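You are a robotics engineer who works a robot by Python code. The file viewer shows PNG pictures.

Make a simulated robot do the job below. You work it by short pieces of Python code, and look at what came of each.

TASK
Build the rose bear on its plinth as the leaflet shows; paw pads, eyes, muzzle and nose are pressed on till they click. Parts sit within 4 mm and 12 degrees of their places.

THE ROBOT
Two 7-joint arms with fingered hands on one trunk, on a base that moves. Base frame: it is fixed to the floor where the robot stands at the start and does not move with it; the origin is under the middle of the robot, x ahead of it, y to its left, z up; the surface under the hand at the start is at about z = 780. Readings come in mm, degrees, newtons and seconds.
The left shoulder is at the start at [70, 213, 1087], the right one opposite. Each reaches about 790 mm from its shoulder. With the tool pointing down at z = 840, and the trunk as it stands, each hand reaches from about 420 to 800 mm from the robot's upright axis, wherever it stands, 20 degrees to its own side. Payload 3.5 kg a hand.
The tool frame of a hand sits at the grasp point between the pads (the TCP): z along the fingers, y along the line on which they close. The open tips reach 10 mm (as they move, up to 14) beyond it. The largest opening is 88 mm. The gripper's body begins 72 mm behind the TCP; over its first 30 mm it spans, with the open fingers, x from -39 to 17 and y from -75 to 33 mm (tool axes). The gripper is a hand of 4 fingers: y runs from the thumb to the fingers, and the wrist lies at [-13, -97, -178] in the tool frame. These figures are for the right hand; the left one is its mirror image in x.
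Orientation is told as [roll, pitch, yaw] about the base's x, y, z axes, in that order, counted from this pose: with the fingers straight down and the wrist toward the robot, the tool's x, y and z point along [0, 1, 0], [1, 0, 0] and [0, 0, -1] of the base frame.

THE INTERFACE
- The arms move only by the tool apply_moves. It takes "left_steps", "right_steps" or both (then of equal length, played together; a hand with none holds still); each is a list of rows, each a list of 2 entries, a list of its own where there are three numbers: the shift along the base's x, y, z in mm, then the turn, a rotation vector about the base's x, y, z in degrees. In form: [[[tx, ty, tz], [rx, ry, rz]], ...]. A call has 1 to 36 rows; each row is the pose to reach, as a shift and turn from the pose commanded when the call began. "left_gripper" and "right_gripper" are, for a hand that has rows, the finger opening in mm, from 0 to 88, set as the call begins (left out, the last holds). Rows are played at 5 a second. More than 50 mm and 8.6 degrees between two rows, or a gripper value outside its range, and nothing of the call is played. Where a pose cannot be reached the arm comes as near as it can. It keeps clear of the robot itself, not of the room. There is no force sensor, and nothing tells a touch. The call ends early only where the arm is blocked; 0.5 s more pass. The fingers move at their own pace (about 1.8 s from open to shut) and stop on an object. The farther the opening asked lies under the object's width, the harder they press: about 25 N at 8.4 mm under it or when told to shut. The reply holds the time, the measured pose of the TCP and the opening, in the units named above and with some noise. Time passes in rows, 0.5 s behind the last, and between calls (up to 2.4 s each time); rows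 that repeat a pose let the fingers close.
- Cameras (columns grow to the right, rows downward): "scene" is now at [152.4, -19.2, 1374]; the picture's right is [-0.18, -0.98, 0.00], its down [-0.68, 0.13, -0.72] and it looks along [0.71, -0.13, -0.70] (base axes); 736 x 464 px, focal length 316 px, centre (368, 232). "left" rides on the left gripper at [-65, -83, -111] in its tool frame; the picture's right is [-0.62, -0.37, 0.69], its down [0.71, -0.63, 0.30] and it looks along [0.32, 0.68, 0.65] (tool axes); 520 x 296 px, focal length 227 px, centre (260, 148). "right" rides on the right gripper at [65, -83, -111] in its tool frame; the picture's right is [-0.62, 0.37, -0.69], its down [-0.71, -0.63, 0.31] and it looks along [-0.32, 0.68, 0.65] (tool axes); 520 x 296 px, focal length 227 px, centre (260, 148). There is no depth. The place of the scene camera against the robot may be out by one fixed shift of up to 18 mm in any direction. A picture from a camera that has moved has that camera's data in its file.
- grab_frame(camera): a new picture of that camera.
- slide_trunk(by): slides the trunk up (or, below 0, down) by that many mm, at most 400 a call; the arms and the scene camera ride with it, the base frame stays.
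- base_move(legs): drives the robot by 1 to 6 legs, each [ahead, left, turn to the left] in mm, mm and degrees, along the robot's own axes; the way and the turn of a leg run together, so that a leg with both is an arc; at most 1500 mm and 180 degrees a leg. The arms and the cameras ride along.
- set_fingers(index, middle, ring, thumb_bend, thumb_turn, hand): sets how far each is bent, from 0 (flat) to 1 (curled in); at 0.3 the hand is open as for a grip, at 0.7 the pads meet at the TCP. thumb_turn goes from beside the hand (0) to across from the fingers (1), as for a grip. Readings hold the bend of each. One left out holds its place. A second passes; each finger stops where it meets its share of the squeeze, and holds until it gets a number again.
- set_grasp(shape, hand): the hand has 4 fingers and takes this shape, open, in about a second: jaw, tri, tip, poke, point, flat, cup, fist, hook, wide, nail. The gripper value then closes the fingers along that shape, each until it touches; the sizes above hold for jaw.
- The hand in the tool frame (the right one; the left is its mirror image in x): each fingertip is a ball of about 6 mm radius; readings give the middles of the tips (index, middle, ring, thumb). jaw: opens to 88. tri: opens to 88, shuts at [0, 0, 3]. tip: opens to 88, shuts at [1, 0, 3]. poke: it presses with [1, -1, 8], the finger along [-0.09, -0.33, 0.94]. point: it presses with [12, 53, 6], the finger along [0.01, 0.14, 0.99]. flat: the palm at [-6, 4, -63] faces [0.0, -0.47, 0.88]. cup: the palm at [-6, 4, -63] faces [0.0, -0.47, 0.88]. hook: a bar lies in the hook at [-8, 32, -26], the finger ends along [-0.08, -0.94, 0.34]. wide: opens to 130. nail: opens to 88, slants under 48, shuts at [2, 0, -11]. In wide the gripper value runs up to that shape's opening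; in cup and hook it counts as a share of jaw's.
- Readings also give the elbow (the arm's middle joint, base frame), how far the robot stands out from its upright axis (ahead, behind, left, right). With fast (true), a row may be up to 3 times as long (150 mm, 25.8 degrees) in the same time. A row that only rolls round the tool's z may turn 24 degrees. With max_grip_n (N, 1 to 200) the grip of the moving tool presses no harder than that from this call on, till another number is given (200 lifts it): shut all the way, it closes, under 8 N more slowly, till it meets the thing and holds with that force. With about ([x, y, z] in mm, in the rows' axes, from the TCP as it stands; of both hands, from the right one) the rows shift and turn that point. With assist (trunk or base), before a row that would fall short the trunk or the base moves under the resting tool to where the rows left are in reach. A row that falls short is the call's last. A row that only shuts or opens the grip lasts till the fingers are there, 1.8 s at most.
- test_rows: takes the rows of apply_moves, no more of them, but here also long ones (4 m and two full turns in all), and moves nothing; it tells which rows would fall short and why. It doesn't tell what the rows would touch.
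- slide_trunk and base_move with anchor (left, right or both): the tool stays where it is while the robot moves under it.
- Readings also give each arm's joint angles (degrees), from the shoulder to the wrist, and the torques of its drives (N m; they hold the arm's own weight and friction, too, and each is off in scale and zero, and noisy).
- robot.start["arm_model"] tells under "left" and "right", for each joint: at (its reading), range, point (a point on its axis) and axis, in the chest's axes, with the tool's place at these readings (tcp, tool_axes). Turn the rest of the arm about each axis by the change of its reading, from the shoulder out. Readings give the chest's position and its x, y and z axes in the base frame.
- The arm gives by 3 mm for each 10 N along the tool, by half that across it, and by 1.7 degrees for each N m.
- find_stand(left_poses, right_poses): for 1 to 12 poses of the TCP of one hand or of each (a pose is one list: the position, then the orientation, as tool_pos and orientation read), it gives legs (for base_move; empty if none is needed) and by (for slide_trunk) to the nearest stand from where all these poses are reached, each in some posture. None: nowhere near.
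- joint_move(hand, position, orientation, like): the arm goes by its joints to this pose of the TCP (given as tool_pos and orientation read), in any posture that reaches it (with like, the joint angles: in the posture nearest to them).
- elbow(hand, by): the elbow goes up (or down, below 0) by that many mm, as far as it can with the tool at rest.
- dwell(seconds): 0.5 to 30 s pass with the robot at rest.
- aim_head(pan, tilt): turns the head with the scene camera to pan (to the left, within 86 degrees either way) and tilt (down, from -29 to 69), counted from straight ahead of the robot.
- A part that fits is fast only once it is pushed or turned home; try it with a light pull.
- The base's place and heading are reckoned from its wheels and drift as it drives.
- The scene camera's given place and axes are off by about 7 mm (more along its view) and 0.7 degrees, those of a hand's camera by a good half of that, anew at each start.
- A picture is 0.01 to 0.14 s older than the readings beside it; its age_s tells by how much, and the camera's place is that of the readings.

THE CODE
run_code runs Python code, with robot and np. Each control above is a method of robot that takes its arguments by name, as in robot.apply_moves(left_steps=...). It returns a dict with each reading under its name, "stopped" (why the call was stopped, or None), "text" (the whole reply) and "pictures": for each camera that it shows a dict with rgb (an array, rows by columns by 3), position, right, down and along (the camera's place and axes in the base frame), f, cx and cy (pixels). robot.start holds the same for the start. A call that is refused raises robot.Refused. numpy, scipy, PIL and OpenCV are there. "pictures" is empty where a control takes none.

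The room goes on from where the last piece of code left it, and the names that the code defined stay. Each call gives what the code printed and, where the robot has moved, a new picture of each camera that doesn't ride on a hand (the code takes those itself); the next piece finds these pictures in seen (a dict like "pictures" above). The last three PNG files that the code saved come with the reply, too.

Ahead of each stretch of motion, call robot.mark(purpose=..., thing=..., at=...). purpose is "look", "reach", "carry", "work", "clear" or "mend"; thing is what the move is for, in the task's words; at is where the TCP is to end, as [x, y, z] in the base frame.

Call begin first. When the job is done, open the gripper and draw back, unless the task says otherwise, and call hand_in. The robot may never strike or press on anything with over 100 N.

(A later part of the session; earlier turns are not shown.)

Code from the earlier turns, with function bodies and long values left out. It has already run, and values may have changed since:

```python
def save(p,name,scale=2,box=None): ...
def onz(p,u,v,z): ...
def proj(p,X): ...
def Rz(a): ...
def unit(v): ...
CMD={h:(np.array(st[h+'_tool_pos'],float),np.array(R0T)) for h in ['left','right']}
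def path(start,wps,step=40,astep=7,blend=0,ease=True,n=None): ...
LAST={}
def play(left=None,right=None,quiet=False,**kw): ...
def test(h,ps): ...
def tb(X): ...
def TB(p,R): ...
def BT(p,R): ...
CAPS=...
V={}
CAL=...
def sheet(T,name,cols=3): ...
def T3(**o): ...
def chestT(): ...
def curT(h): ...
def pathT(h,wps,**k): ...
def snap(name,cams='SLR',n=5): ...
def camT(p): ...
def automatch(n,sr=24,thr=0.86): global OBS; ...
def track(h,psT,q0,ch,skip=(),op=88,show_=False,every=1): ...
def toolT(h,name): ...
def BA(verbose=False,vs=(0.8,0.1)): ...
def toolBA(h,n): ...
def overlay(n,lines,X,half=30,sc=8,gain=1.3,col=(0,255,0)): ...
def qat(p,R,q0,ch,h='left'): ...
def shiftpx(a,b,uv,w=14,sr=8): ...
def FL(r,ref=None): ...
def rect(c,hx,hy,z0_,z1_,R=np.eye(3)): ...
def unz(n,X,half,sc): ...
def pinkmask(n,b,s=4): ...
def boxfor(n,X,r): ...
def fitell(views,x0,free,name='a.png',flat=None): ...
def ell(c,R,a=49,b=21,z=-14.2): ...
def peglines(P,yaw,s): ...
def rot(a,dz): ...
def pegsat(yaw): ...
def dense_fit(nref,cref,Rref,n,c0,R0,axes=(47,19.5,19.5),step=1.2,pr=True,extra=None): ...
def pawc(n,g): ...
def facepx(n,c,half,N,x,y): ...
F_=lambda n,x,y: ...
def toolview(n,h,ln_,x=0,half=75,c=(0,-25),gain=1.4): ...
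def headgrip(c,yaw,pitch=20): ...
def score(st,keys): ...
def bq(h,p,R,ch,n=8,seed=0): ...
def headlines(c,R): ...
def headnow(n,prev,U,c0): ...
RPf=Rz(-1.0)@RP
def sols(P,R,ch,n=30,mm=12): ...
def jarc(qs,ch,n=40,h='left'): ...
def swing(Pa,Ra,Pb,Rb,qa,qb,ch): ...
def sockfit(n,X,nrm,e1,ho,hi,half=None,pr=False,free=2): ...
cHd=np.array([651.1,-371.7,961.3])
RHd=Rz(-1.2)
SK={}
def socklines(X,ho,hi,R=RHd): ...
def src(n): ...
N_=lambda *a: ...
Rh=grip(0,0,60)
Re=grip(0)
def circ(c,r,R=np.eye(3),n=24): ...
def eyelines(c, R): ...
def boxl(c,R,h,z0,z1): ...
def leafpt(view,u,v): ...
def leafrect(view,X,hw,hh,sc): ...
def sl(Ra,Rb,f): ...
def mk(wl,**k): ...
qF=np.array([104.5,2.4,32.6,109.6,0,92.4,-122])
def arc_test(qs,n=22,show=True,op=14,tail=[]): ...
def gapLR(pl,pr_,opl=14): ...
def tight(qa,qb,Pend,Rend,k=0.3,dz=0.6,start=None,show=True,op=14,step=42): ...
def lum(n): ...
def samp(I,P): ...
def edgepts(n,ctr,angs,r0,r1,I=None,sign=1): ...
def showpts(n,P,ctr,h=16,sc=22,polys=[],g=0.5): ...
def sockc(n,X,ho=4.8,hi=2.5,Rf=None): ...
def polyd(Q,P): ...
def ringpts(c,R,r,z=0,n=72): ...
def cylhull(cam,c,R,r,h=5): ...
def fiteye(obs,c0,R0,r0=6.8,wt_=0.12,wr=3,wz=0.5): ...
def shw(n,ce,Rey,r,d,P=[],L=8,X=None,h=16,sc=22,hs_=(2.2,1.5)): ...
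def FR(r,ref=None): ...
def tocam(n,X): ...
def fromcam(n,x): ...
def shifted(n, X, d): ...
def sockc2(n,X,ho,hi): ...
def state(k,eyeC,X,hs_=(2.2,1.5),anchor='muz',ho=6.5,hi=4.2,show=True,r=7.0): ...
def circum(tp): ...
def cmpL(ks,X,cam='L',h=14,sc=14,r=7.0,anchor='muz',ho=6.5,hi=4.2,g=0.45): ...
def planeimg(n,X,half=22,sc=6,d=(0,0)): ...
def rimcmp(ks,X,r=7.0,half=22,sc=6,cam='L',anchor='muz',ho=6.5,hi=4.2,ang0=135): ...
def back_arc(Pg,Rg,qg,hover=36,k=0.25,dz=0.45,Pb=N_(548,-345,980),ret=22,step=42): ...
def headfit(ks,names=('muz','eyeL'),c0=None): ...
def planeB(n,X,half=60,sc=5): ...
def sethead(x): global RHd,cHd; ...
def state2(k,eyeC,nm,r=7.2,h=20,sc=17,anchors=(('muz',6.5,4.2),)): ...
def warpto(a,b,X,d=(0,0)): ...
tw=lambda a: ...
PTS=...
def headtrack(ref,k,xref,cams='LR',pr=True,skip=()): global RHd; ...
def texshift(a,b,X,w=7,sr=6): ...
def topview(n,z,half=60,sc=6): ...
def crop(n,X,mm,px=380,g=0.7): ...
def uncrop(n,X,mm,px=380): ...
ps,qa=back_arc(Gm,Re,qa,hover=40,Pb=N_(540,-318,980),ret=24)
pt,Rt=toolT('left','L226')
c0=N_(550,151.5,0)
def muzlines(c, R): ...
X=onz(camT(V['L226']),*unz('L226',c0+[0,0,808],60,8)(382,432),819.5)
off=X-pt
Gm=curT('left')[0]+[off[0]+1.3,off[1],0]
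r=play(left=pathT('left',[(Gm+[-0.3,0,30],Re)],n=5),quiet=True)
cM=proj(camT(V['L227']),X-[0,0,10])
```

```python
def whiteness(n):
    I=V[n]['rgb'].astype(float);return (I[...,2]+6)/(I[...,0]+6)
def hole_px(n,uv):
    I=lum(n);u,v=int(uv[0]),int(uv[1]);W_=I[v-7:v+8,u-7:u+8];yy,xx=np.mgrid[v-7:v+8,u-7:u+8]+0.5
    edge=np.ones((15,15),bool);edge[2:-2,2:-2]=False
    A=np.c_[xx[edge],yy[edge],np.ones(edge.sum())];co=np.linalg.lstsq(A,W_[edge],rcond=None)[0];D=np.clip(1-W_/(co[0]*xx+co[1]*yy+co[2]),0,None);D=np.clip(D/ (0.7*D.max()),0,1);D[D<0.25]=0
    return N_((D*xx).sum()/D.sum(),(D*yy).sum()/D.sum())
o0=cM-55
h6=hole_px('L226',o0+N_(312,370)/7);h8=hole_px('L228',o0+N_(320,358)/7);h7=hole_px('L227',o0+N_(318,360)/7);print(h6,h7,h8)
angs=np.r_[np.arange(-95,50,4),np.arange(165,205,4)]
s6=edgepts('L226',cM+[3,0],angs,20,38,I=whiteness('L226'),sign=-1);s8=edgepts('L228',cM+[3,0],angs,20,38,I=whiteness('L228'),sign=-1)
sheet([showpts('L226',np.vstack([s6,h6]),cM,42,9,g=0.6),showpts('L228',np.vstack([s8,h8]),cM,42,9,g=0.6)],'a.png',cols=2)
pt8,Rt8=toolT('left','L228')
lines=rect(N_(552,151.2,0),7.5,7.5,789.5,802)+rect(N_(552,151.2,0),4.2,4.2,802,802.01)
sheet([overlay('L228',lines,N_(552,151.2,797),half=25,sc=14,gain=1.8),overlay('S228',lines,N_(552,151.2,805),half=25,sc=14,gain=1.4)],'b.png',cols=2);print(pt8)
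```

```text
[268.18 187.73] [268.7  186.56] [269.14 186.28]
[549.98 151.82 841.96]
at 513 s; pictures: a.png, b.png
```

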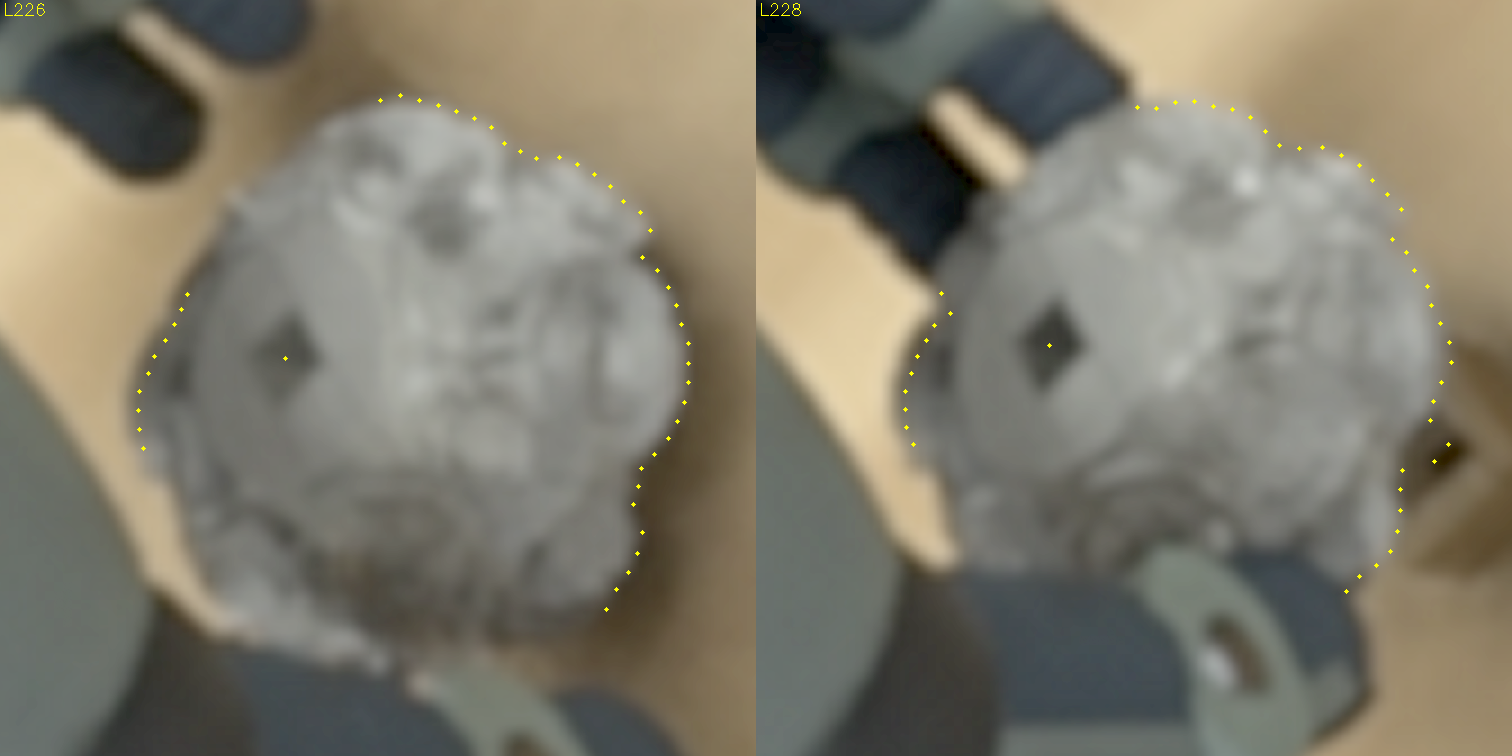

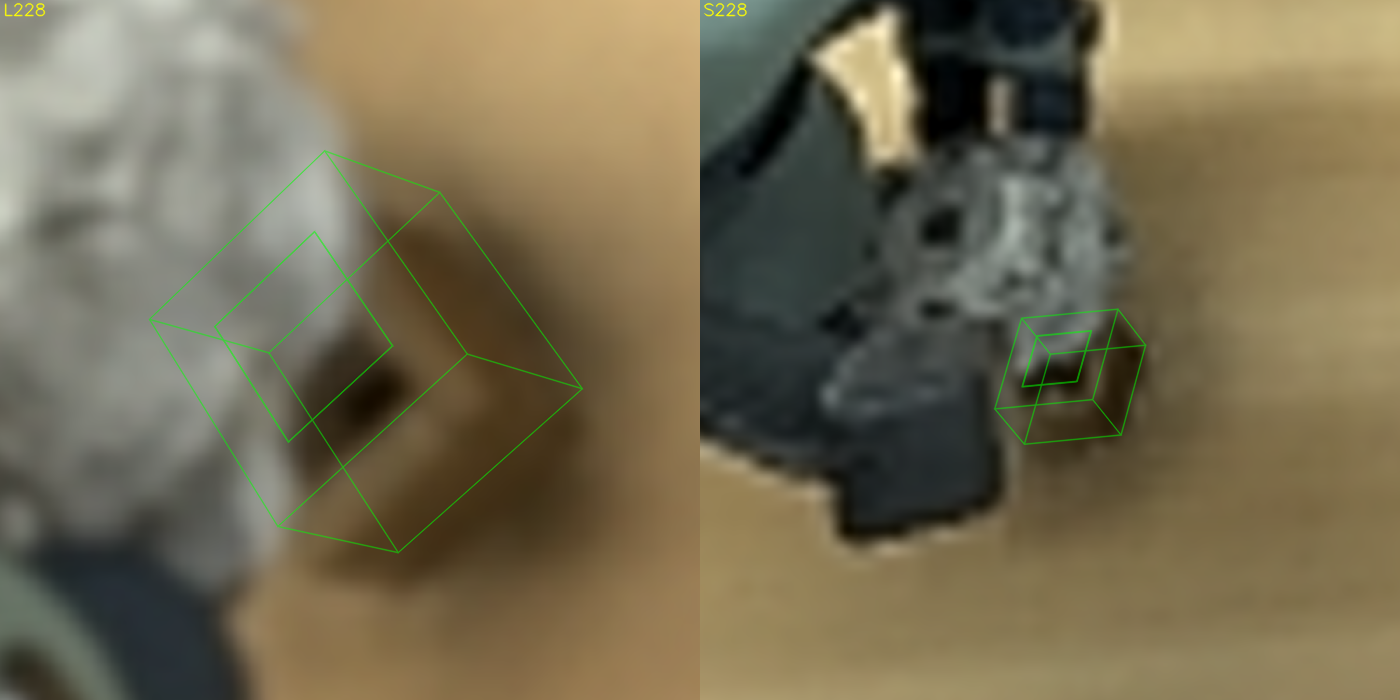

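```python
ch=chestT()
Hm=onz(camT(V['L228']),*h8,pt8[2]+8.0);print('hole in tool',Rt8.T@(Hm-pt8))
muzC=[tocam('L228',Hm+Rt8[:,2]*a) for a in (0,17.7,26.5)]
RM=Rz(-4.5)@RPf;AX=RM[:,2]
Pi=SK['muz']-(9.7+35)*AX+[0,0,0.3];print(Pi)
qa=qat(*curT('left'),np.array(LAST['left_joint angles']),ch);qb=qat(N_(540,-315,955),RM,qF,ch)
for k,dz in[(0.2,0.3)]:
    ps=tight(qa,qb,Pi,RM,k,dz)
    print(len(ps),test('left',ps).split('\n')[0])
    q,m=track('left',[BT(*p) for p in ps],LAST['left_joint angles'],ch,op=44,show_=True,every=2);print(m,min(gapLR(BT(*p),(N_(556,-408,814),Rh),44) for p in ps))
print('gap at flush',gapLR((SK['muz']-9.7*AX,RM),(N_(556,-408,814),Rh),44))
```

```text
hole in tool [-0.34 -1.25 -8.  ]
[ 570.81 -363.85  945.75]
21 every row is in reach
0 [560. 148. 845.] [132.  47. -54. 123. -44.  35. -47.] 0.0 [('muz', 13), ('front', 24)] [('muz', 165)] 252
2 [590. 128. 856.] [130.  43. -48. 124. -41.  43. -56.] 0.0 [('muz', 23), ('crown', 28)] [('muz', 163)] 248
4 [616.  99. 869.] [127.  38. -41. 125. -39.  51. -65.] 0.0 [('crown', 48), ('muz', 53)] [('muz', 166)] 243
6 [637.  58. 883.] [128.  40. -32. 126. -35.  59. -81.] 0.0 [('crown', 73), ('front', 80)] [('front', 166)] 244
8 [651.   7. 896.] [ 125.   44.  -21.  127.  -43.   66. -107.] 0.0 [('table', 97), ('front', 104)] [('front', 168)] 249
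10 [654. -54. 909.] [ 110.   24.  -22.  125.  -74.   77. -127.] 0.0 [('tray', 93), ('table', 102)] [('table', 172)] 228
12 [ 645. -123.  922.] [ 108.   -0.  -25.  125.  -63.   88. -109.] 0.0 [('armL', 93), ('table', 94)] [('table', 163)] 182
14 [ 621. -195.  933.] [ 111.   -5.  -12.  126.  -39.   94. -104.] 0.0 [('armL', 43), ('brk', 67)] [('table', 155)] 166
16 [ 582. -263.  945.] [ 110.   -5.    4.  125.  -16.  100. -102.] 0.0 [('armL', 29), ('head', 44)] [('table', 153)] 161
18 [ 556. -326.  951.] [ 107.   -4.   19.  120.    6.  101. -100.] 0.0 [('collar', 29), ('bowtie', 36)] [('table', 150)] 151
20 [ 571. -364.  946.] [105.  -5.  21. 111.  10.  95. -99.] 0.0 [('collar', 16), ('bowtie', 22)] [('padL', 135)] 161
[ -0.  10.  13. 135. 149.] 35.23962709828774
gap at flush 34.11614517167424
at 513 s; pictures: scene
```

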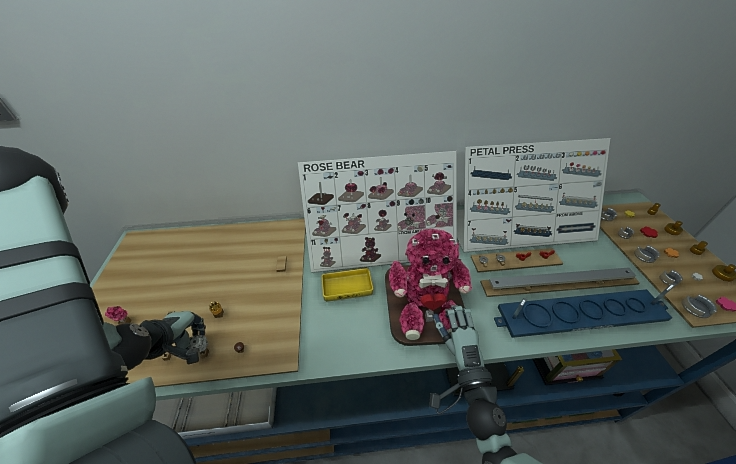

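```python
ps=tight(qa,qb,Pi,RM,0.2,0.1)
t=test('left',ps);assert t.startswith('every'),t
r=play(left=ps);FR(r);tqL0=np.array(r['left_joint torques'])
print(r['left_fingertips'])
snap('229','SLR',9)
for n in ['S229','R229','L229']: automatch(n)
BA()
for n in ['L229','R229']: print(n,CAL['view'].get(n),sockc2(n,SK['muz'],6.5,4.2))
for c_ in 'LR': save(V[c_+'229'],c_+'229.png',scale=2)
```

```text
left pos [ 520.  -430.1  946.8] rpy [90.1, -0.4, -102.5] err [-1.37 -1.75  1.05] [-0.41 -0.01 -0.2 ] open 31.8 
  q [106.5, -11.0, 10.1, 111.0, -19.8, 95.5, -116.2] elb [407.6, -254.9, 1243.5] tq [12.37, 0.87, 0.42, -0.46, -0.34, 0.7, 0.1]
  t 518.3 chest [38.3, -157.2, 1189.4] base [39.6, -160.2, -37.8]
   FR [  0.6  -2.7 -25.1] [-0.47 -0.26  0.58 -0.31 -0.2  -0.18 -0.31]
[[-8.3, 21.2, 2.9], [6.9, 21.1, 2.3], [21.2, -2.6, -55.2], [-0.6, -24.0, 1.8]]
S229 110 106 shift px [ 0.26 -0.26]
R229 17 15 shift px [-0.11 -0.35]
L229 14 11 shift px [ 0.68 -0.86]
L229 [-0.14  0.24  0.69 -0.06 -0.08  0.02] (array([-0.4, -0.3]), np.float64(0.737))
R229 [ 0.52 -0.13  0.19  0.04  0.04 -0.01] (array([-0.2,  0.3]), np.float64(0.811))
at 518 s; pictures: scene, L229.png, R229.png
```

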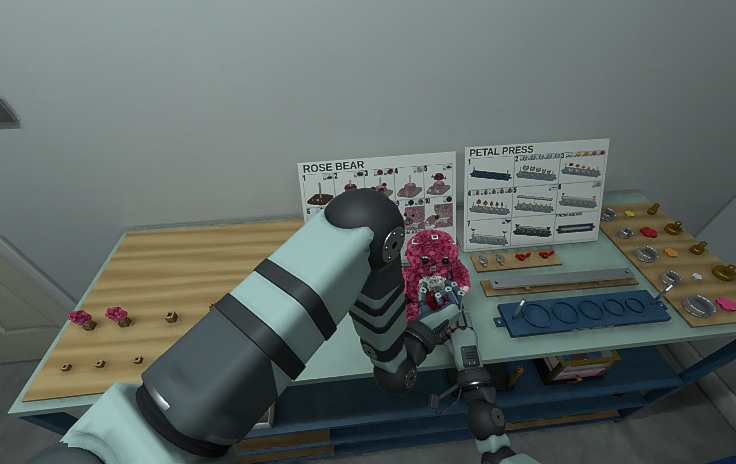

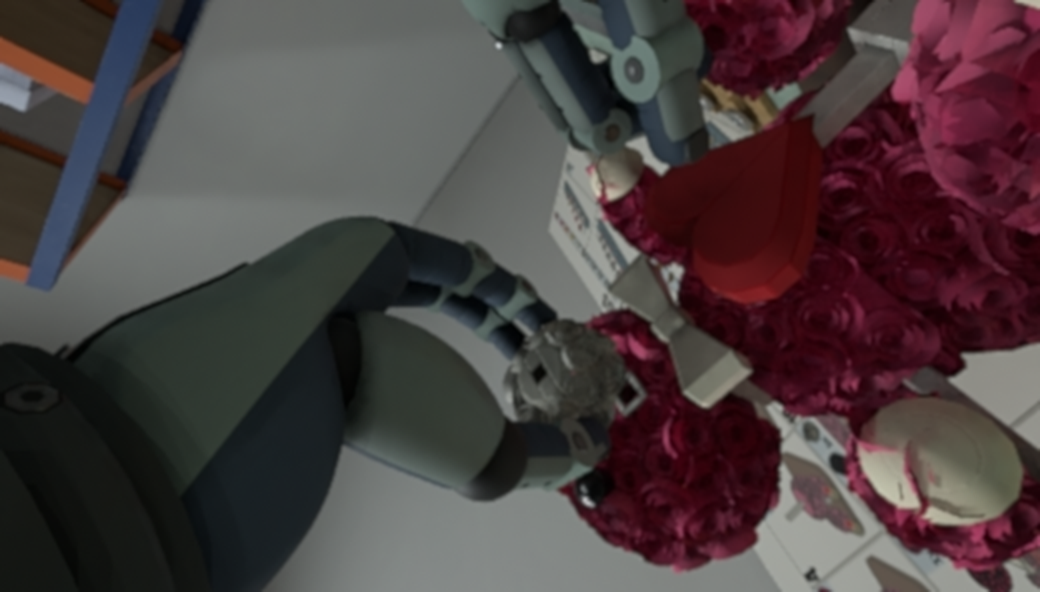

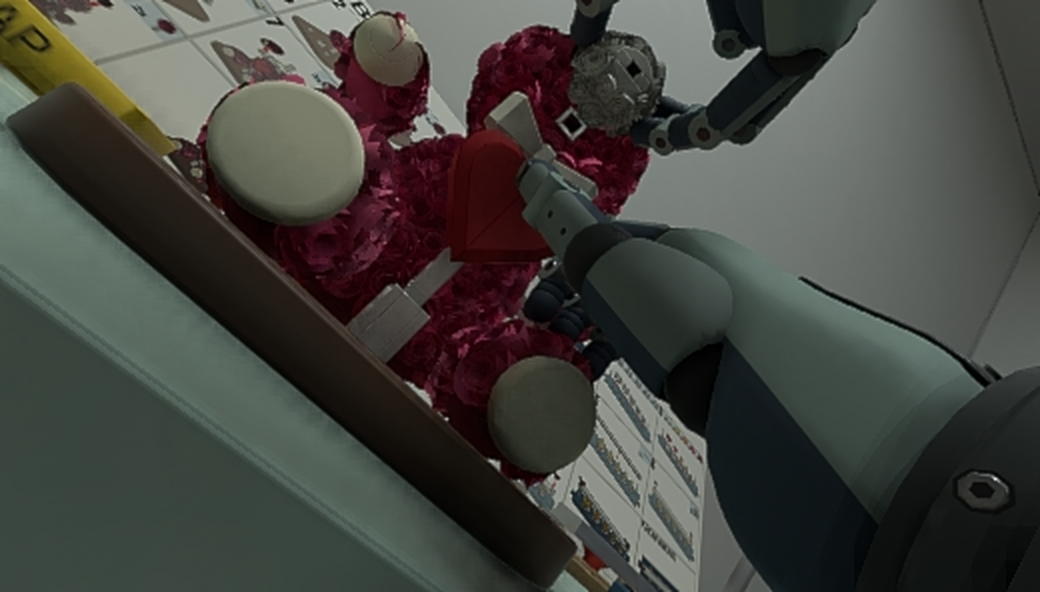

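```python
hL=hole_px('L229',h8);hR=hole_px('R229',(316.5,34.5));print(hL,h8,hR)
Ht,e_=T3(L229=hL,R229=hR);print('hole tri',Ht,e_)
M=[fromcam('L229',x) for x in muzC];print('in-hand',M,proj(camT(V['R229']),M[0])-hR)
ax_=unit(M[2]-M[0]);print(ax_,RHd[:,0])
d=M[2]-SK['muz'];print('tip-sock in head axes',RHd.T@d)
Rm=toolBA('left','L229')[1]
lines=muzlines(M[0],Rm)+boxl(M[1],Rm,3.9,0,9)+[(SK['muz']+RHd@N_(0,*a),SK['muz']+RHd@N_(0,*b)) for h in(6.5,4.2) for a,b in zip([(h,h),(-h,h),(-h,-h),(h,-h)],[(-h,h),(-h,-h),(h,-h),(h,h)])]
sheet([overlay('L229',lines,M[2],half=45,sc=8,gain=2.2),overlay('R229',lines,M[1],half=36,sc=10,gain=2.2)],'a.png',cols=2)
```

```text
[269.48 186.82] [269.14 186.28] [316.83  34.52]
hole tri [ 563.65 -362.15  946.46] [[0.4, -0.0], [0.3, -0.1]]
in-hand [array([ 562.13, -361.5 ,  945.81]), array([ 579.74, -363.24,  945.84]), array([ 588.5 , -364.1 ,  945.86])] [ 0.64 -1.17]
[ 1.  -0.1  0. ] [ 0.99 -0.1  -0.  ]
tip-sock in head axes [-27.08   1.21   0.41]
at 518 s; pictures: a.png
```

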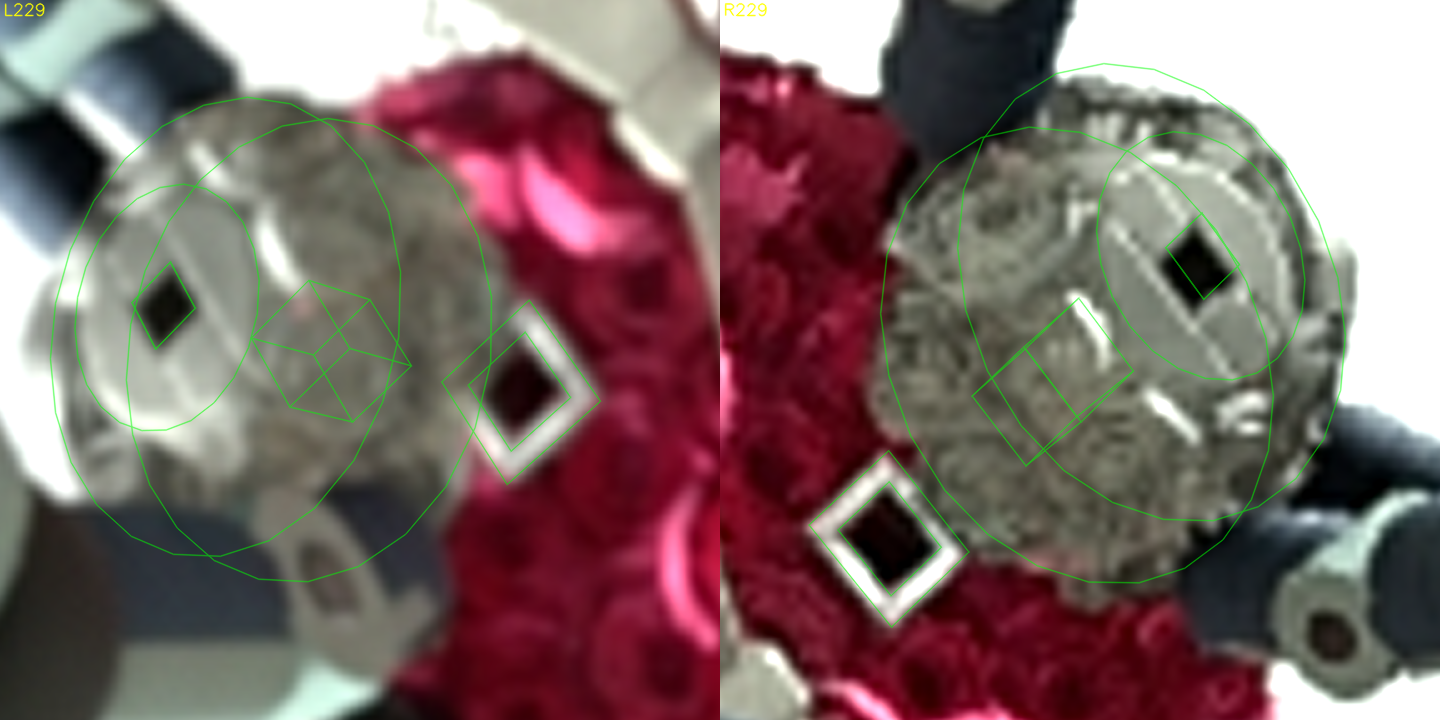

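```python
Hm=N_(563.2,-361.95,946.3);AX=RHd[:,0]
muzC=[tocam('L229',Hm+ax_*a) for a in (0,17.7,26.5)]
pc,Rc=curT('left');robot.mark(purpose='work',thing='muzzle',at=tb(SK['muz']-10*AX).round().tolist())
r=play(left=pathT('left',[(pc+RHd@N_(22,-0.9,-0.9),Rc)],n=5),quiet=True);tqL0=np.array(r['left_joint torques']);print(r['left_fingertips'])
snap('230','LR',9)
def faceshift(ref,k,cam,L):
    out=[]
    for l in L:
        try: d,s=texshift(cam+ref,cam+k,cHd+RHd@N_(*l),6,7)
        except Exception: continue
        if d is not None and s>0.7: out.append((l,d,s))
    return out
FP=[(-41,21,16.6),(-41,-21,16.6),(-30,32,-8),(-27,36,-14),(-28,35,2),(-22,40,-5),(-30,-32,-8),(-27,-36,-14),(-28,-35,2),(-38,0,20)]
for c_ in 'LR':
    for o in faceshift('229','230',c_,FP): print(c_,o)
hL=hole_px('L230',hL);print(hL)
for c_ in 'LR': save(V[c_+'230'],c_+'230.png',scale=2)
```

```text
[[-8.3, 21.2, 2.9], [6.9, 21.1, 2.3], [21.2, -2.6, -55.2], [-0.6, -24.0, 1.8]]
L ((-30, 32, -8), array([-0.79, -2.14], dtype=float32), 0.86)
L ((-27, 36, -14), array([-0.08, -2.84], dtype=float32), 0.87)
L ((-28, 35, 2), array([-0.97, -2.08], dtype=float32), 0.95)
L ((-22, 40, -5), array([-0.93, -1.86], dtype=float32), 0.91)
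L ((-27, -36, -14), array([ 4.21, -1.71], dtype=float32), 0.71)
R ((-30, 32, -8), array([0.13, 0.09], dtype=float32), 0.78)
R ((-27, -36, -14), array([-0.28, -0.12], dtype=float32), 0.78)
[269.56 186.85]
at 520 s; pictures: scene, L230.png, R230.png
```

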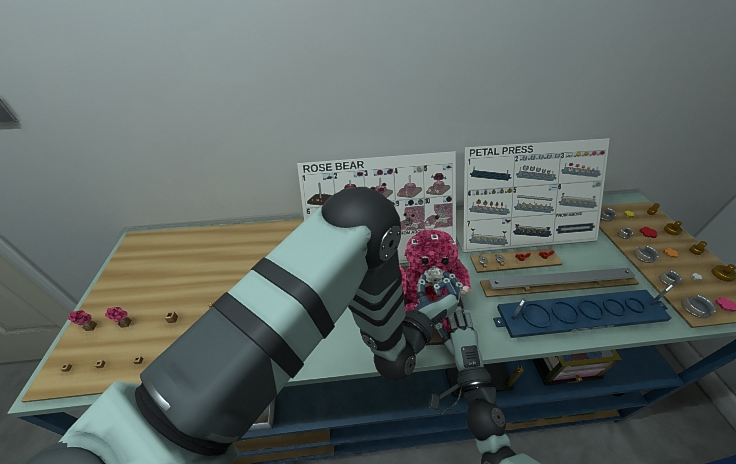

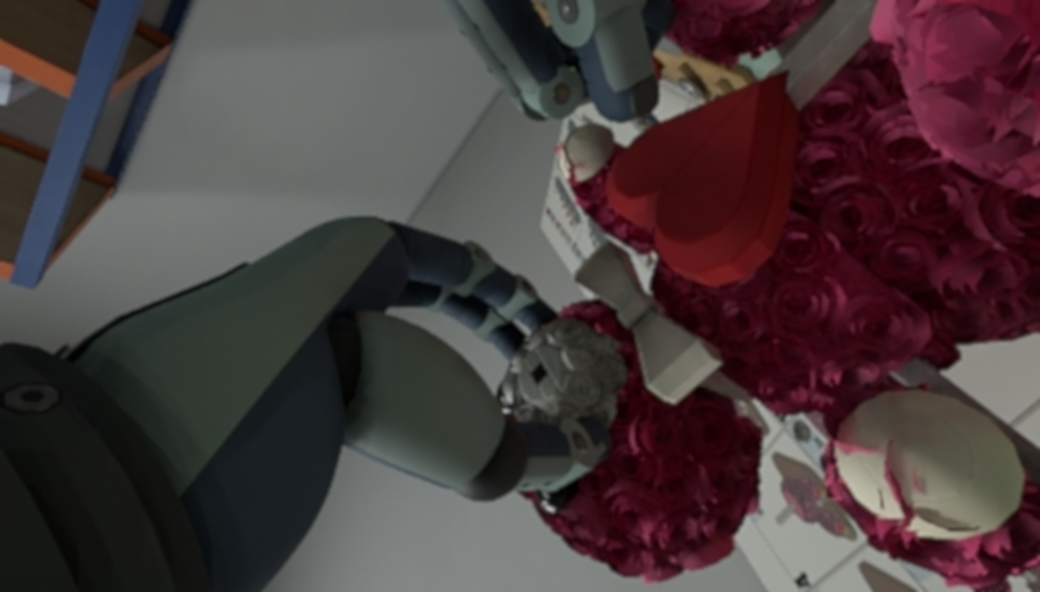

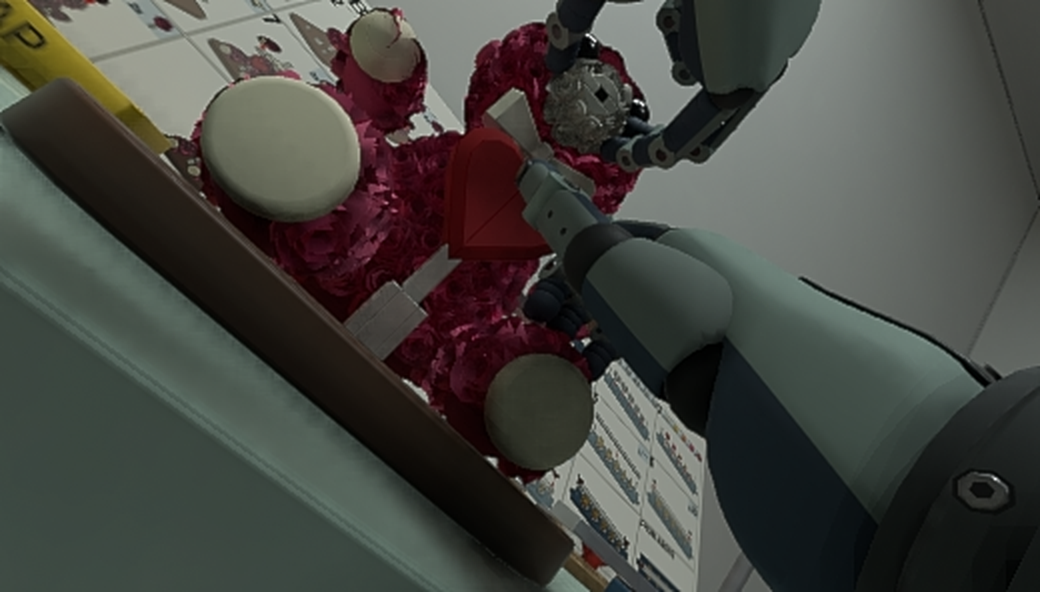

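```python
def muzstate(k,ref='229',dL0=N_(-0.4,-0.3),dR0=N_(-0.2,0.3),hRg=None):
    dl=np.median([o[1] for o in faceshift(ref,k,'L',FP[2:6])],0)+dL0
    fr=[o[1] for o in faceshift(ref,k,'R',FP[2:9])];dr=(np.median(fr,0) if fr else 0)+dR0
    hl=hole_px('L'+k,hL);M=[shifted('L'+k,fromcam('L'+k,x),-dl) for x in muzC]
    hr=hole_px('R'+k,proj(camT(V['R'+k]),M[0])+dr)
    Ht,e_=T3(**{'L'+k:hl-dl,'R'+k:hr-dr})
    print('dl',dl.round(1),'dr',np.round(dr,1),'hole px',hl.round(1),'| back (in-hand)',(RHd.T@(M[1]-SK['muz'])).round(1),'back (tri)',(RHd.T@(Ht+17.7*unit(M[1]-M[0])-SK['muz'])).round(1),np.round(e_,1).tolist())
    return M
M=muzstate('230')
automatch('L230');automatch('R230');BA();print(CAL['view'].get('L230'))
M=muzstate('230')
```

```text
dl [-1.3 -2.4] dr [-0.3  0.3] hole px [269.6 186.8] | back (in-hand) [-12.5   0.3  -0.9] back (tri) [-12.4   0.   -0.5] [[-0.4, 0.1], [-0.3, 0.1]]
L230 12 11 shift px [-0.21 -1.52]
R230 15 13 shift px [0.63 0.06]
[ 0.1   0.76  0.64 -0.08 -0.04  0.1 ]
dl [-1.3 -0.1] dr [-0.6  0.3] hole px [269.6 186.8] | back (in-hand) [-13.    0.3  -1.2] back (tri) [-12.7  -0.1  -0.7] [[-0.3, 0.0], [-0.2, 0.1]]
at 520 s; pictures: none, as the robot has not moved
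```

```python
pc,Rc=curT('left');P1_=pc+[0,0,0.6]
r=play(left=pathT('left',[(P1_+1*AX,Rc),(P1_+10.7*AX,Rc)],n=6),quiet=True);FL(r);print(r['left_fingertips'])
snap('231','LR',7);M=muzstate('231')
sheet([showpts(c_+'231',[],proj(camT(V[c_+'231']),SK['muz']),45,8,g=0.6) for c_ in 'LR'],'a.png',cols=2)
```

```text
F [0.3 1.1 2.2]
[[-8.3, 21.2, 2.9], [6.9, 21.1, 2.3], [21.2, -2.6, -55.2], [-0.6, -24.0, 1.8]]
dl [-1.2 -1.5] dr [-0.2  0.3] hole px [269.3 187. ] | back (in-hand) [-1.9  1.  -0.6] back (tri) [-2.   0.9 -0.1] [[-0.3, 0.1], [-0.2, 0.1]]
at 521 s; pictures: scene, a.png
```

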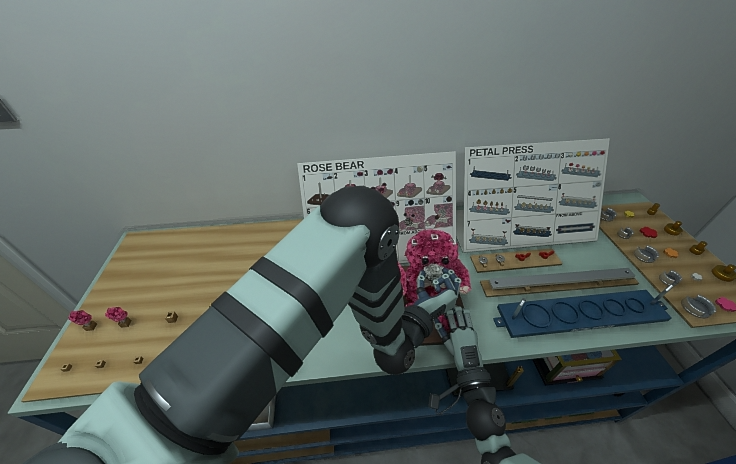

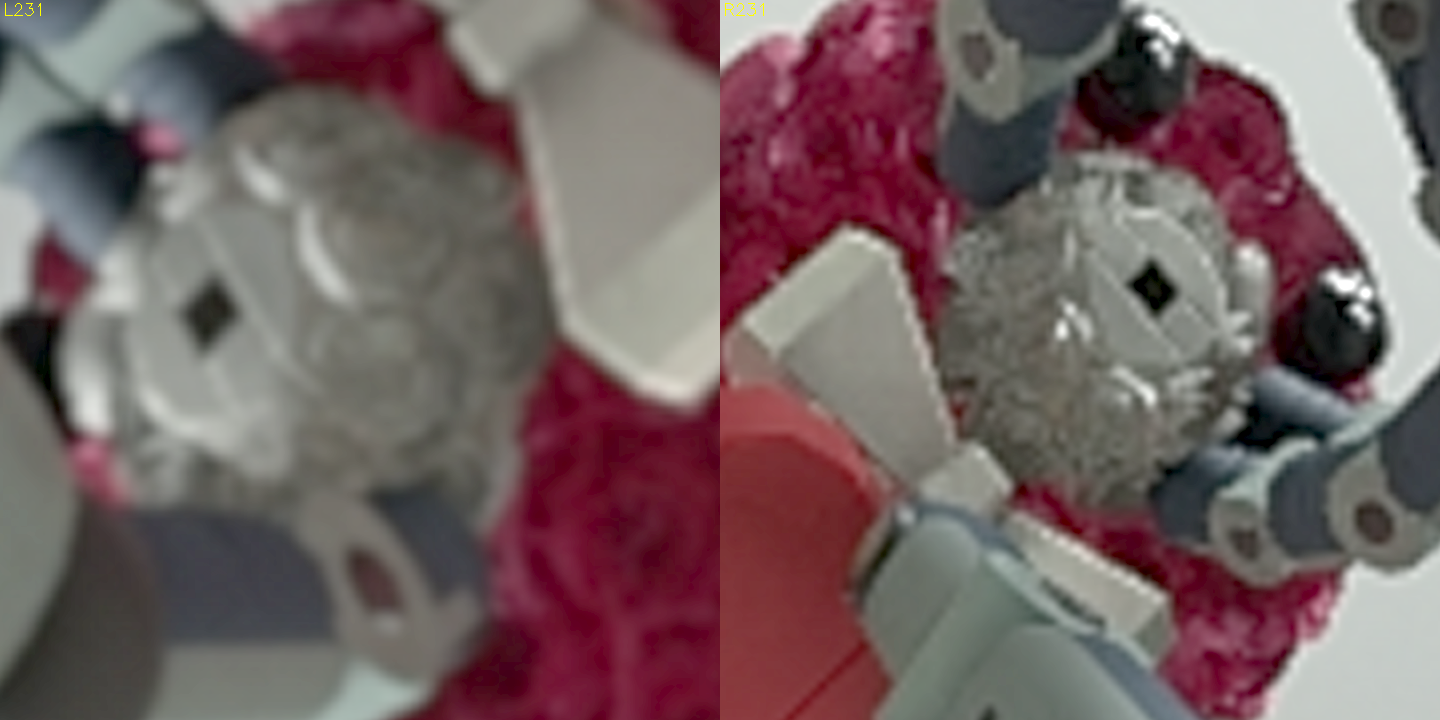

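```python
pc,Rc=curT('left');piv=N_(652,-372,0);tqL0=np.array(LAST['left_joint torques'])
def about(p,R,a): return piv+Rz(a)@(p-piv),Rz(a)@R
ps=[TB(*about(pc+AX*2*f,Rc,6*f)) for f in(0.2,0.5,0.8,1)]
pF,RF=about(pc+AX*2,Rc,6);RF=Rz(-1.0)@RF;AX=Rz(-1)[:,0]
ps+=[TB(*q) for q in path((pF,RF),[(pF+10.5*AX,RF)],n=6)]
r=play(left=ps,quiet=True);FL(r);FR(r);print(r['left_fingertips'],r['time_s'])
snap('232','SLR',7)
sheet([showpts(c_+'232',[],proj(camT(V[c_+'232']),SK['muz']),45,8,g=0.6) for c_ in 'LR'],'a.png',cols=2)
PTS0=dict(PTS);PTS={'eyeR':(-41,-21,16.6),'eyeL':(-41,21,16.6),'a':(-30,32,-8),'b':(-27,36,-14),'c':(-28,35,2),'d':(-22,40,-5),'e':(-30,-32,-8),'f':(-27,-36,-14),'g':(-24,-38,2)}
x=headtrack('231','232',N_(1.0,-0.3,-0.65,-6.0))
```

```text
F [15.5 -5.2 -1.5]
   FR [ -2.8  -1.6 -22.3] [-0.34 -0.17  0.45 -0.24 -0.11 -0.2  -0.18]
[[-8.4, 20.2, 3.2], [7.8, 19.6, 1.5], [21.2, -2.6, -55.2], [0.3, -24.5, 1.9]] 523.5
head [ 0.95  0.02 -0.24  0.67 -0.1   0.09 -0.09  3.8 ] sd yaw 0.37 [('L', 'eyeR'), ('L', 'eyeL'), ('L', 'a'), ('L', 'b'), ('L', 'c'), ('L', 'd'), ('L', 'e'), ('L', 'f'), ('L', 'g'), ('R', 'eyeR'), ('R', 'c'), ('R', 'e')] [-2.9  0.8 -2.1 -0.2  1.5 -0.6  0.6 -0.8  0.8 -1.5 -0.   0.3 -0.3  1.7 -0.2  0.8  0.4 -0.2  1.1  9.9 -0.1 -4.8 -0.7 -0.4 -0.   0.3  0.8 -0.1  0.1 -0.1  3.8]
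at 523 s; pictures: scene, a.png
```

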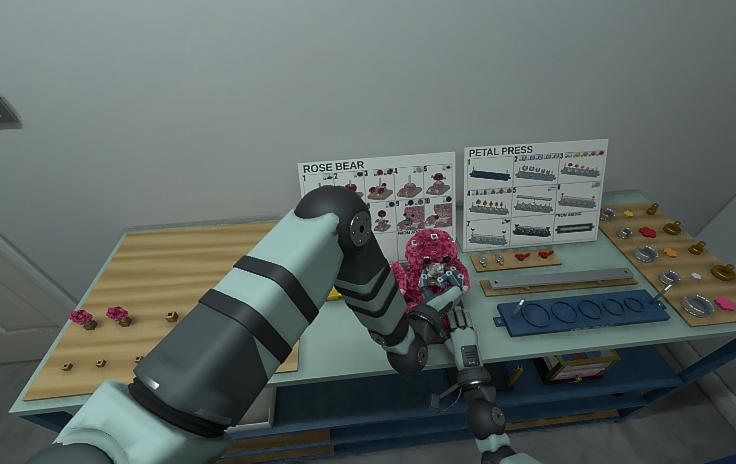

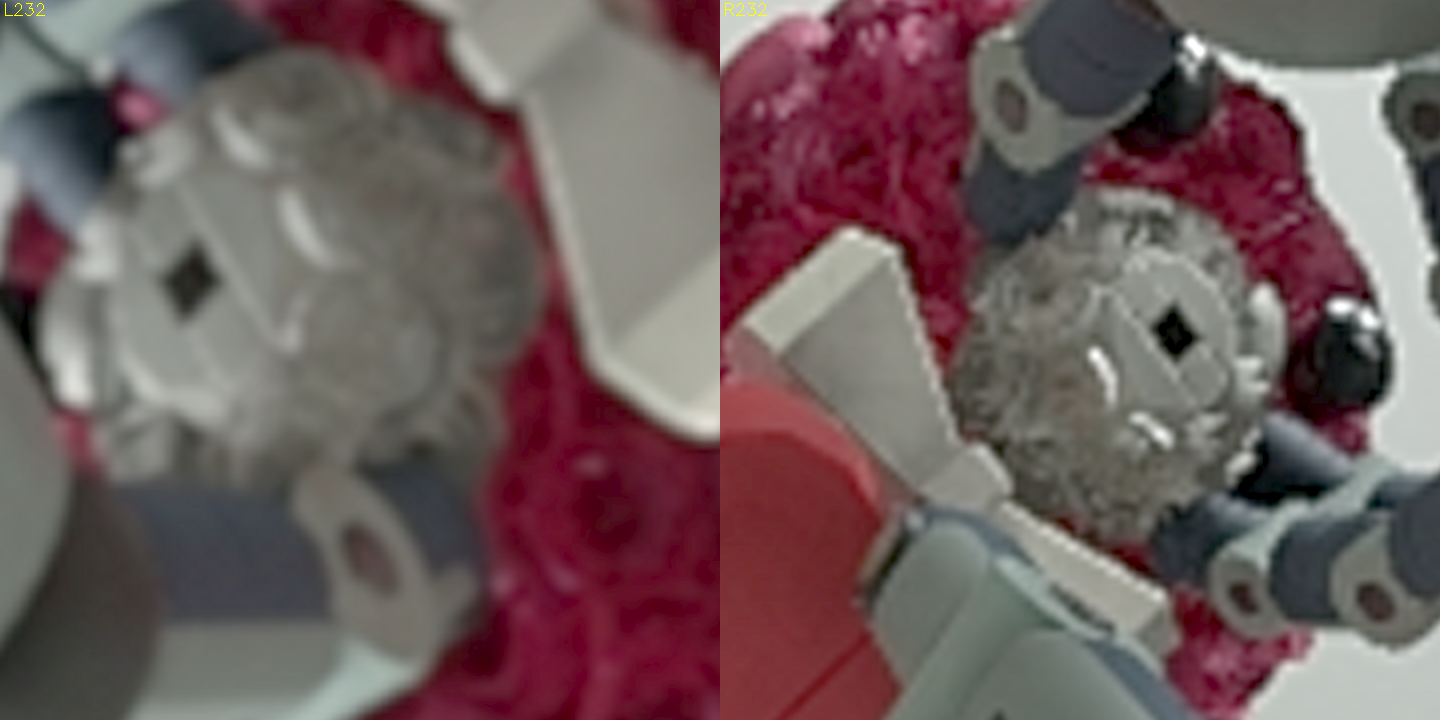

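```python
pF=pF+[0,1.5,0]
r=play(left=pathT('left',[(pF+13*AX,RF)],n=2),quiet=True);FL(r)
r=play(left=pathT('left',[(pF+2.5*AX,RF)],n=4),quiet=True);FL(r);print(r['left_fingertips'],r['time_s'])
snap('233','LR',7);tqL0=np.array(r['left_joint torques'])
r=play(left=[TB(pF+2.45*AX,RF)]*2+[TB(*q) for q in path((pF+2.5*AX,RF),[(pF-2.0*AX,RF)],n=5)],quiet=True,left_gripper=0,max_grip_n=3);FL(r);print(r['left_fingertips'],r['time_s'])
snap('234','LR',7)
sheet([showpts(c_+k,[],proj(camT(V[c_+k]),SK['muz']),45,6,g=0.6) for c_ in 'LR' for k in('232','233','234')],'a.png',cols=3)
def relshift(a,b,cam,Xs,w=6):
    for nm,X in Xs.items():
        uv=proj(camT(V[cam+a]),X);print(cam,nm,shiftpx(cam+a,cam+b,uv,w,6),end=' | ')
    print()
sethead(N_(0.9,-0.1,-0.5,0))
Xs={'hole':SK['muz']-18*AX,'rose':SK['muz']-8*AX+[0,6,-16],'cheekL':cHd+RHd@N_(-28,35,2),'cheekL2':cHd+RHd@N_(-27,36,-14),'eyeR':SK['eyeR']-4*AX}
for c_ in 'LR': relshift('233','234',c_,Xs)
for c_ in 'LR': relshift('232','233',c_,Xs)
```

```text
F [17.3 -3.2 -0.5]
   F [ 2.9 -2.5 -0.6]
[[-8.2, 20.9, 3.9], [7.6, 21.1, 3.1], [21.2, -2.6, -55.2], [0.3, -24.5, 1.9]] 525.1
   F [-6.9  1.9  1.9]
[[-8.0, 22.0, 2.5], [7.6, 21.1, 3.1], [20.8, -5.5, -51.1], [0.3, -24.5, 1.9]] 526.9
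L hole (array([1.3, 0.2], dtype=float32), 0.97) | L rose (array([1.25, 0.31], dtype=float32), 0.54) | L cheekL (array([ 1.83, -0.84], dtype=float32), 0.95) | L cheekL2 (array([ 1.16, -0.36], dtype=float32), 0.87) | L eyeR (array([1.01, 0.21], dtype=float32), 0.98) | 
R hole (array([0.75, 0.51], dtype=float32), 0.91) | R rose (array([0.82, 1.16], dtype=float32), 0.71) | R cheekL (array([1.06, 0.3 ], dtype=float32), 0.83) | R cheekL2 (array([0.78, 1.  ], dtype=float32), 0.69) | R eyeR (array([0.94, 0.76], dtype=float32), 0.93) | 
L hole (array([ 0.89, -0.06], dtype=float32), 0.98) | L rose (array([ 1.01, -0.32], dtype=float32), 0.75) | L cheekL (array([ 1.03, -1.26], dtype=float32), 0.96) | L cheekL2 (array([ 0.41, -0.79], dtype=float32), 0.92) | L eyeR (array([0.93, 0.81], dtype=float32), 0.96) | 
R hole (array([-0.18, -1.79], dtype=float32), 0.97) | R rose (array([-0.21, -1.2 ], dtype=float32), 0.71) | R cheekL (array([ 0.19, -2.76], dtype=float32), 0.88) | R cheekL2 (array([-0.31, -1.35], dtype=float32), 0.7) | R eyeR (array([ 0.56, -1.18], dtype=float32), 0.87) |
at 527 s; pictures: scene, a.png
```

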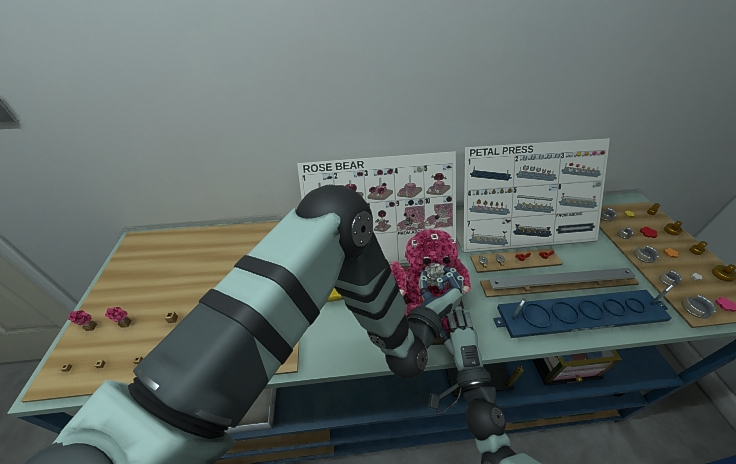

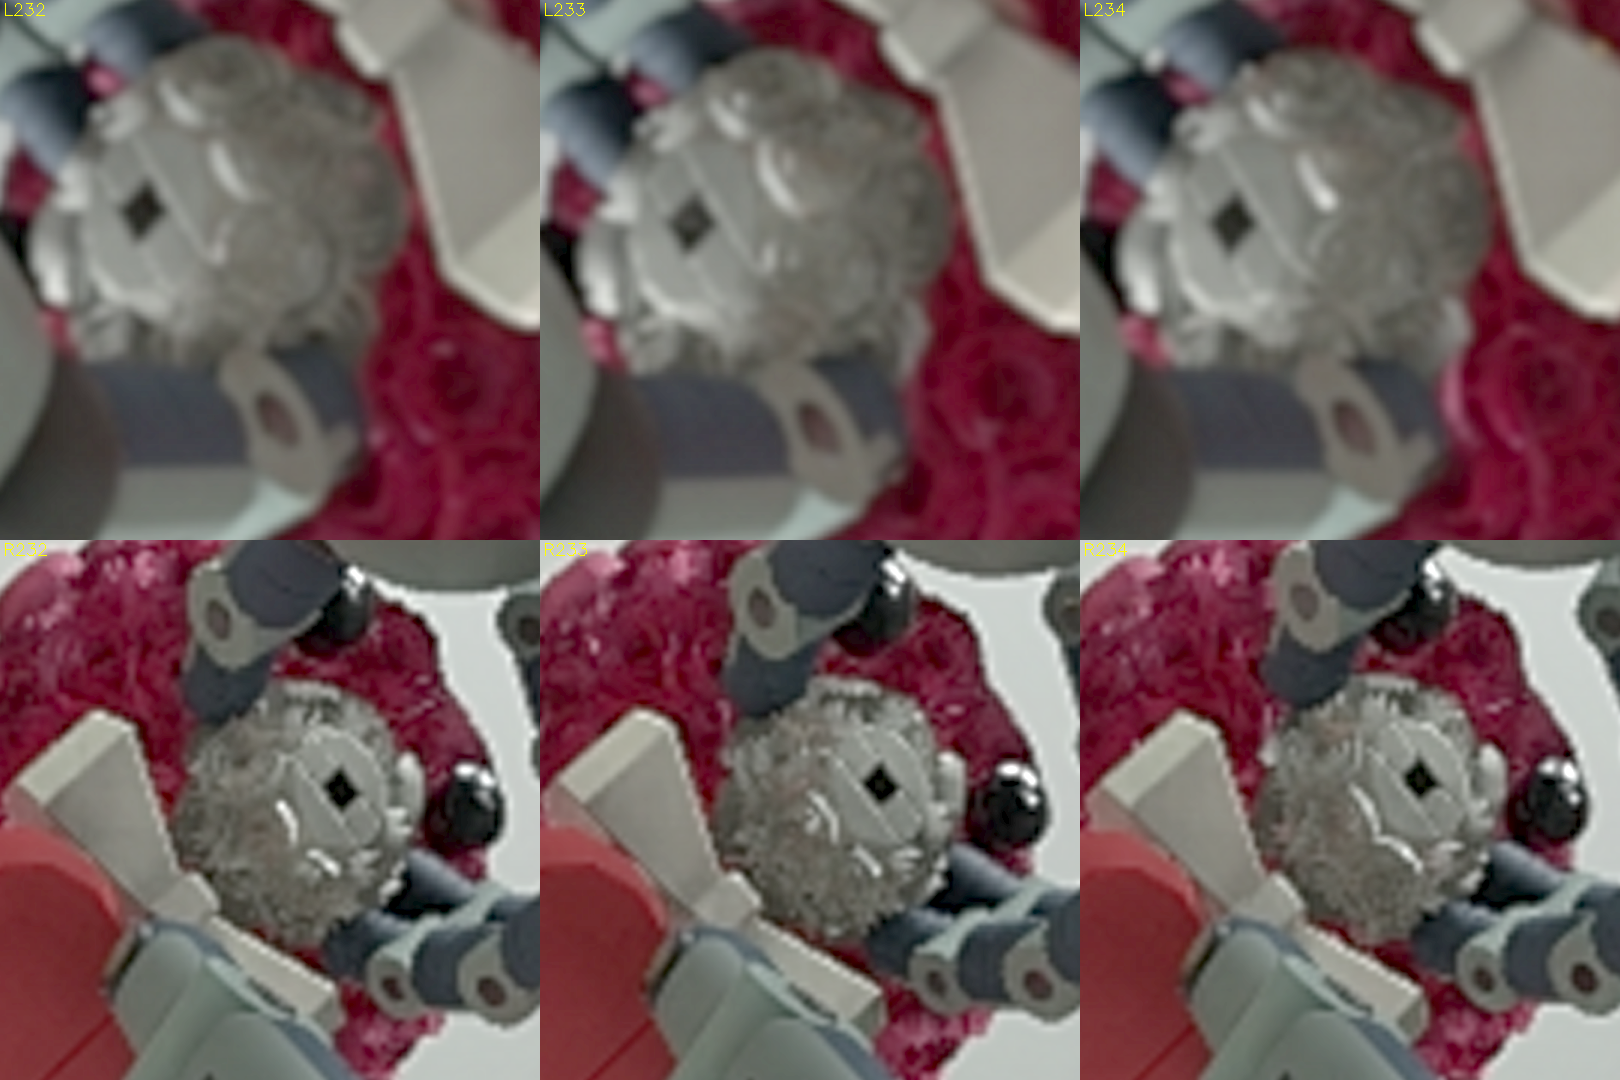

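```python
CAPS['muzzle']=(SK['muz']-[6,0,0],SK['muz']-[5,0,0],19);CAPS['muz']=(N_(550,151,790),N_(550,151,796),10)
X=N_(550.6,71,806)
L=[n for n in ['L226','L227','L228','L189','L192'] if 0<proj(camT(V[n]),X)[0]<520 and 0<proj(camT(V[n]),X)[1]<296];print(L)
lines=circ(N_(550.6,71.5,801),10)+circ(N_(550.6,71.5,806),10)+rect(N_(550.6,71.5,0),6,6,789.5,801)
sheet([overlay(n,lines,X,half=36,sc=7,gain=1.5) for n in L],'a.png',cols=3)
Gn=N_(551.9,71.5,809.5)
ps,qa=back_arc(Gn,Re,qa,hover=36,Pb=N_(540,-318,955),ret=32,k=0.15,dz=0.2)
t=test('left',ps);print(len(ps),t.split('\n')[0])
q,m=track('left',[BT(*p) for p in ps],LAST['left_joint angles'],chestT(),op=46,show_=True,every=2);print(m)
```

```text
['L226', 'L227', 'L228', 'L189', 'L192']
Traceback (most recent call last):
  File "code373", line 5, in <module>
    sheet([overlay(n,lines,X,half=36,sc=7,gain=1.5) for n in L],'a.png',cols=3)
    ~~~~~^^^^^^^^^^^^^^^^^^^^^^^^^^^^^^^^^^^^^^^^^^^^^^^^^^^^^^^^^^^^^^^^^^^^^^
  File "code23", line 33, in sheet
    Image.fromarray(np.vstack([np.hstack(T[i:i+cols]) for i in range(0,len(T),cols)])).save(name)
                    ~~~~~~~~~^^^^^^^^^^^^^^^^^^^^^^^^^^^^^^^^^^^^^^^^^^^^^^^^^^^^^^^^
ValueError: all the input array dimensions except for the concatenation axis must match exactly, but along dimension 1, the array at index 0 has size 1512 and the array at index 1 has size 1511
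at 527 s; pictures: none, as the robot has not moved
```

```python
from PIL import Image
def sheet(T,name,cols=3):
    h=max(t.shape[0] for t in T);w=max(t.shape[1] for t in T);rows_=(len(T)+cols-1)//cols
    O=np.zeros((h*rows_,w*cols,3),np.uint8)
    for i,t in enumerate(T): O[i//cols*h:i//cols*h+t.shape[0],i%cols*w:i%cols*w+t.shape[1]]=t
    Image.fromarray(O).save(name)
sheet([overlay(n,lines,X,half=36,sc=7,gain=1.5) for n in L],'a.png',cols=3)
Gn=N_(551.9,71.5,809.5)
ps,qa=back_arc(Gn,Re,qa,hover=36,Pb=N_(540,-318,955),ret=32,k=0.15,dz=0.2)
t=test('left',ps);print(len(ps),t.split('\n')[0])
q,m=track('left',[BT(*p) for p in ps],LAST['left_joint angles'],chestT(),op=46,show_=True,every=2);print(m)
```

```text
27 every row is in reach
0 [ 592. -371.  945.] [ 103.   -1.   22.  106.   -5.   92. -117.] 0.0 [('head', 5), ('muzzle', 5)] [('padL', 120)] 171
2 [ 571. -371.  945.] [ 101.    0.   28.  108.    5.   95. -113.] 0.0 [('collar', 18), ('muzzle', 19)] [('padL', 134)] 174
4 [ 553. -319.  952.] [ 104.    3.   26.  120.    8.  103. -107.] 0.0 [('collar', 32), ('muzzle', 32)] [('table', 157)] 142
6 [ 587. -253.  944.] [109.  11.  19. 126.   6.  98. -97.] 0.0 [('armL', 28), ('bowtie', 47)] [('table', 162)] 163
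8 [ 616. -187.  934.] [115.  17.  10. 129.   3.  89. -86.] 0.0 [('armL', 52), ('brk', 75)] [('table', 171)] 192
10 [ 630. -125.  923.] [120.  21.   1. 131.   1.  82. -73.] 0.0 [('armL', 97), ('tray', 103)] [('table', 182)] 213
12 [631. -71. 910.] [123.  20. -12. 132. -12.  74. -67.] 0.0 [('tray', 92), ('table', 111)] [('table', 190)] 213
14 [623. -25. 897.] [129.  40. -16. 132. -21.  66. -80.] 0.0 [('table', 97), ('tray', 100)] [('front', 193)] 242
16 [608.  13. 882.] [131.  38. -24. 132. -20.  60. -62.] 0.0 [('front', 69), ('table', 83)] [('front', 186)] 239
18 [589.  42. 868.] [132.  39. -31. 132. -22.  53. -51.] 0.0 [('front', 43), ('table', 69)] [('front', 183)] 241
20 [566.  62. 853.] [129.  38. -38. 131. -30.  47. -39.] 0.0 [('front', 30), ('table', 57)] [('front', 181)] 241
22 [552.  72. 846.] [130.  41. -40. 131. -31.  43. -35.] 0.0 [('front', 30), ('table', 49)] [('front', 181)] 245
24 [552.  72. 825.] [126.  44. -36. 128. -30.  45. -35.] 0.0 [('front', 14), ('table', 28)] [('front', 162)] 250
26 [552.  72. 810.] [125.  49. -33. 126. -27.  46. -38.] 0.0 [('front', 8), ('table', 13)] [('front', 148)] 256
[ -0.  12.   5. 120. 142.]
at 527 s; pictures: scene, a.png
```

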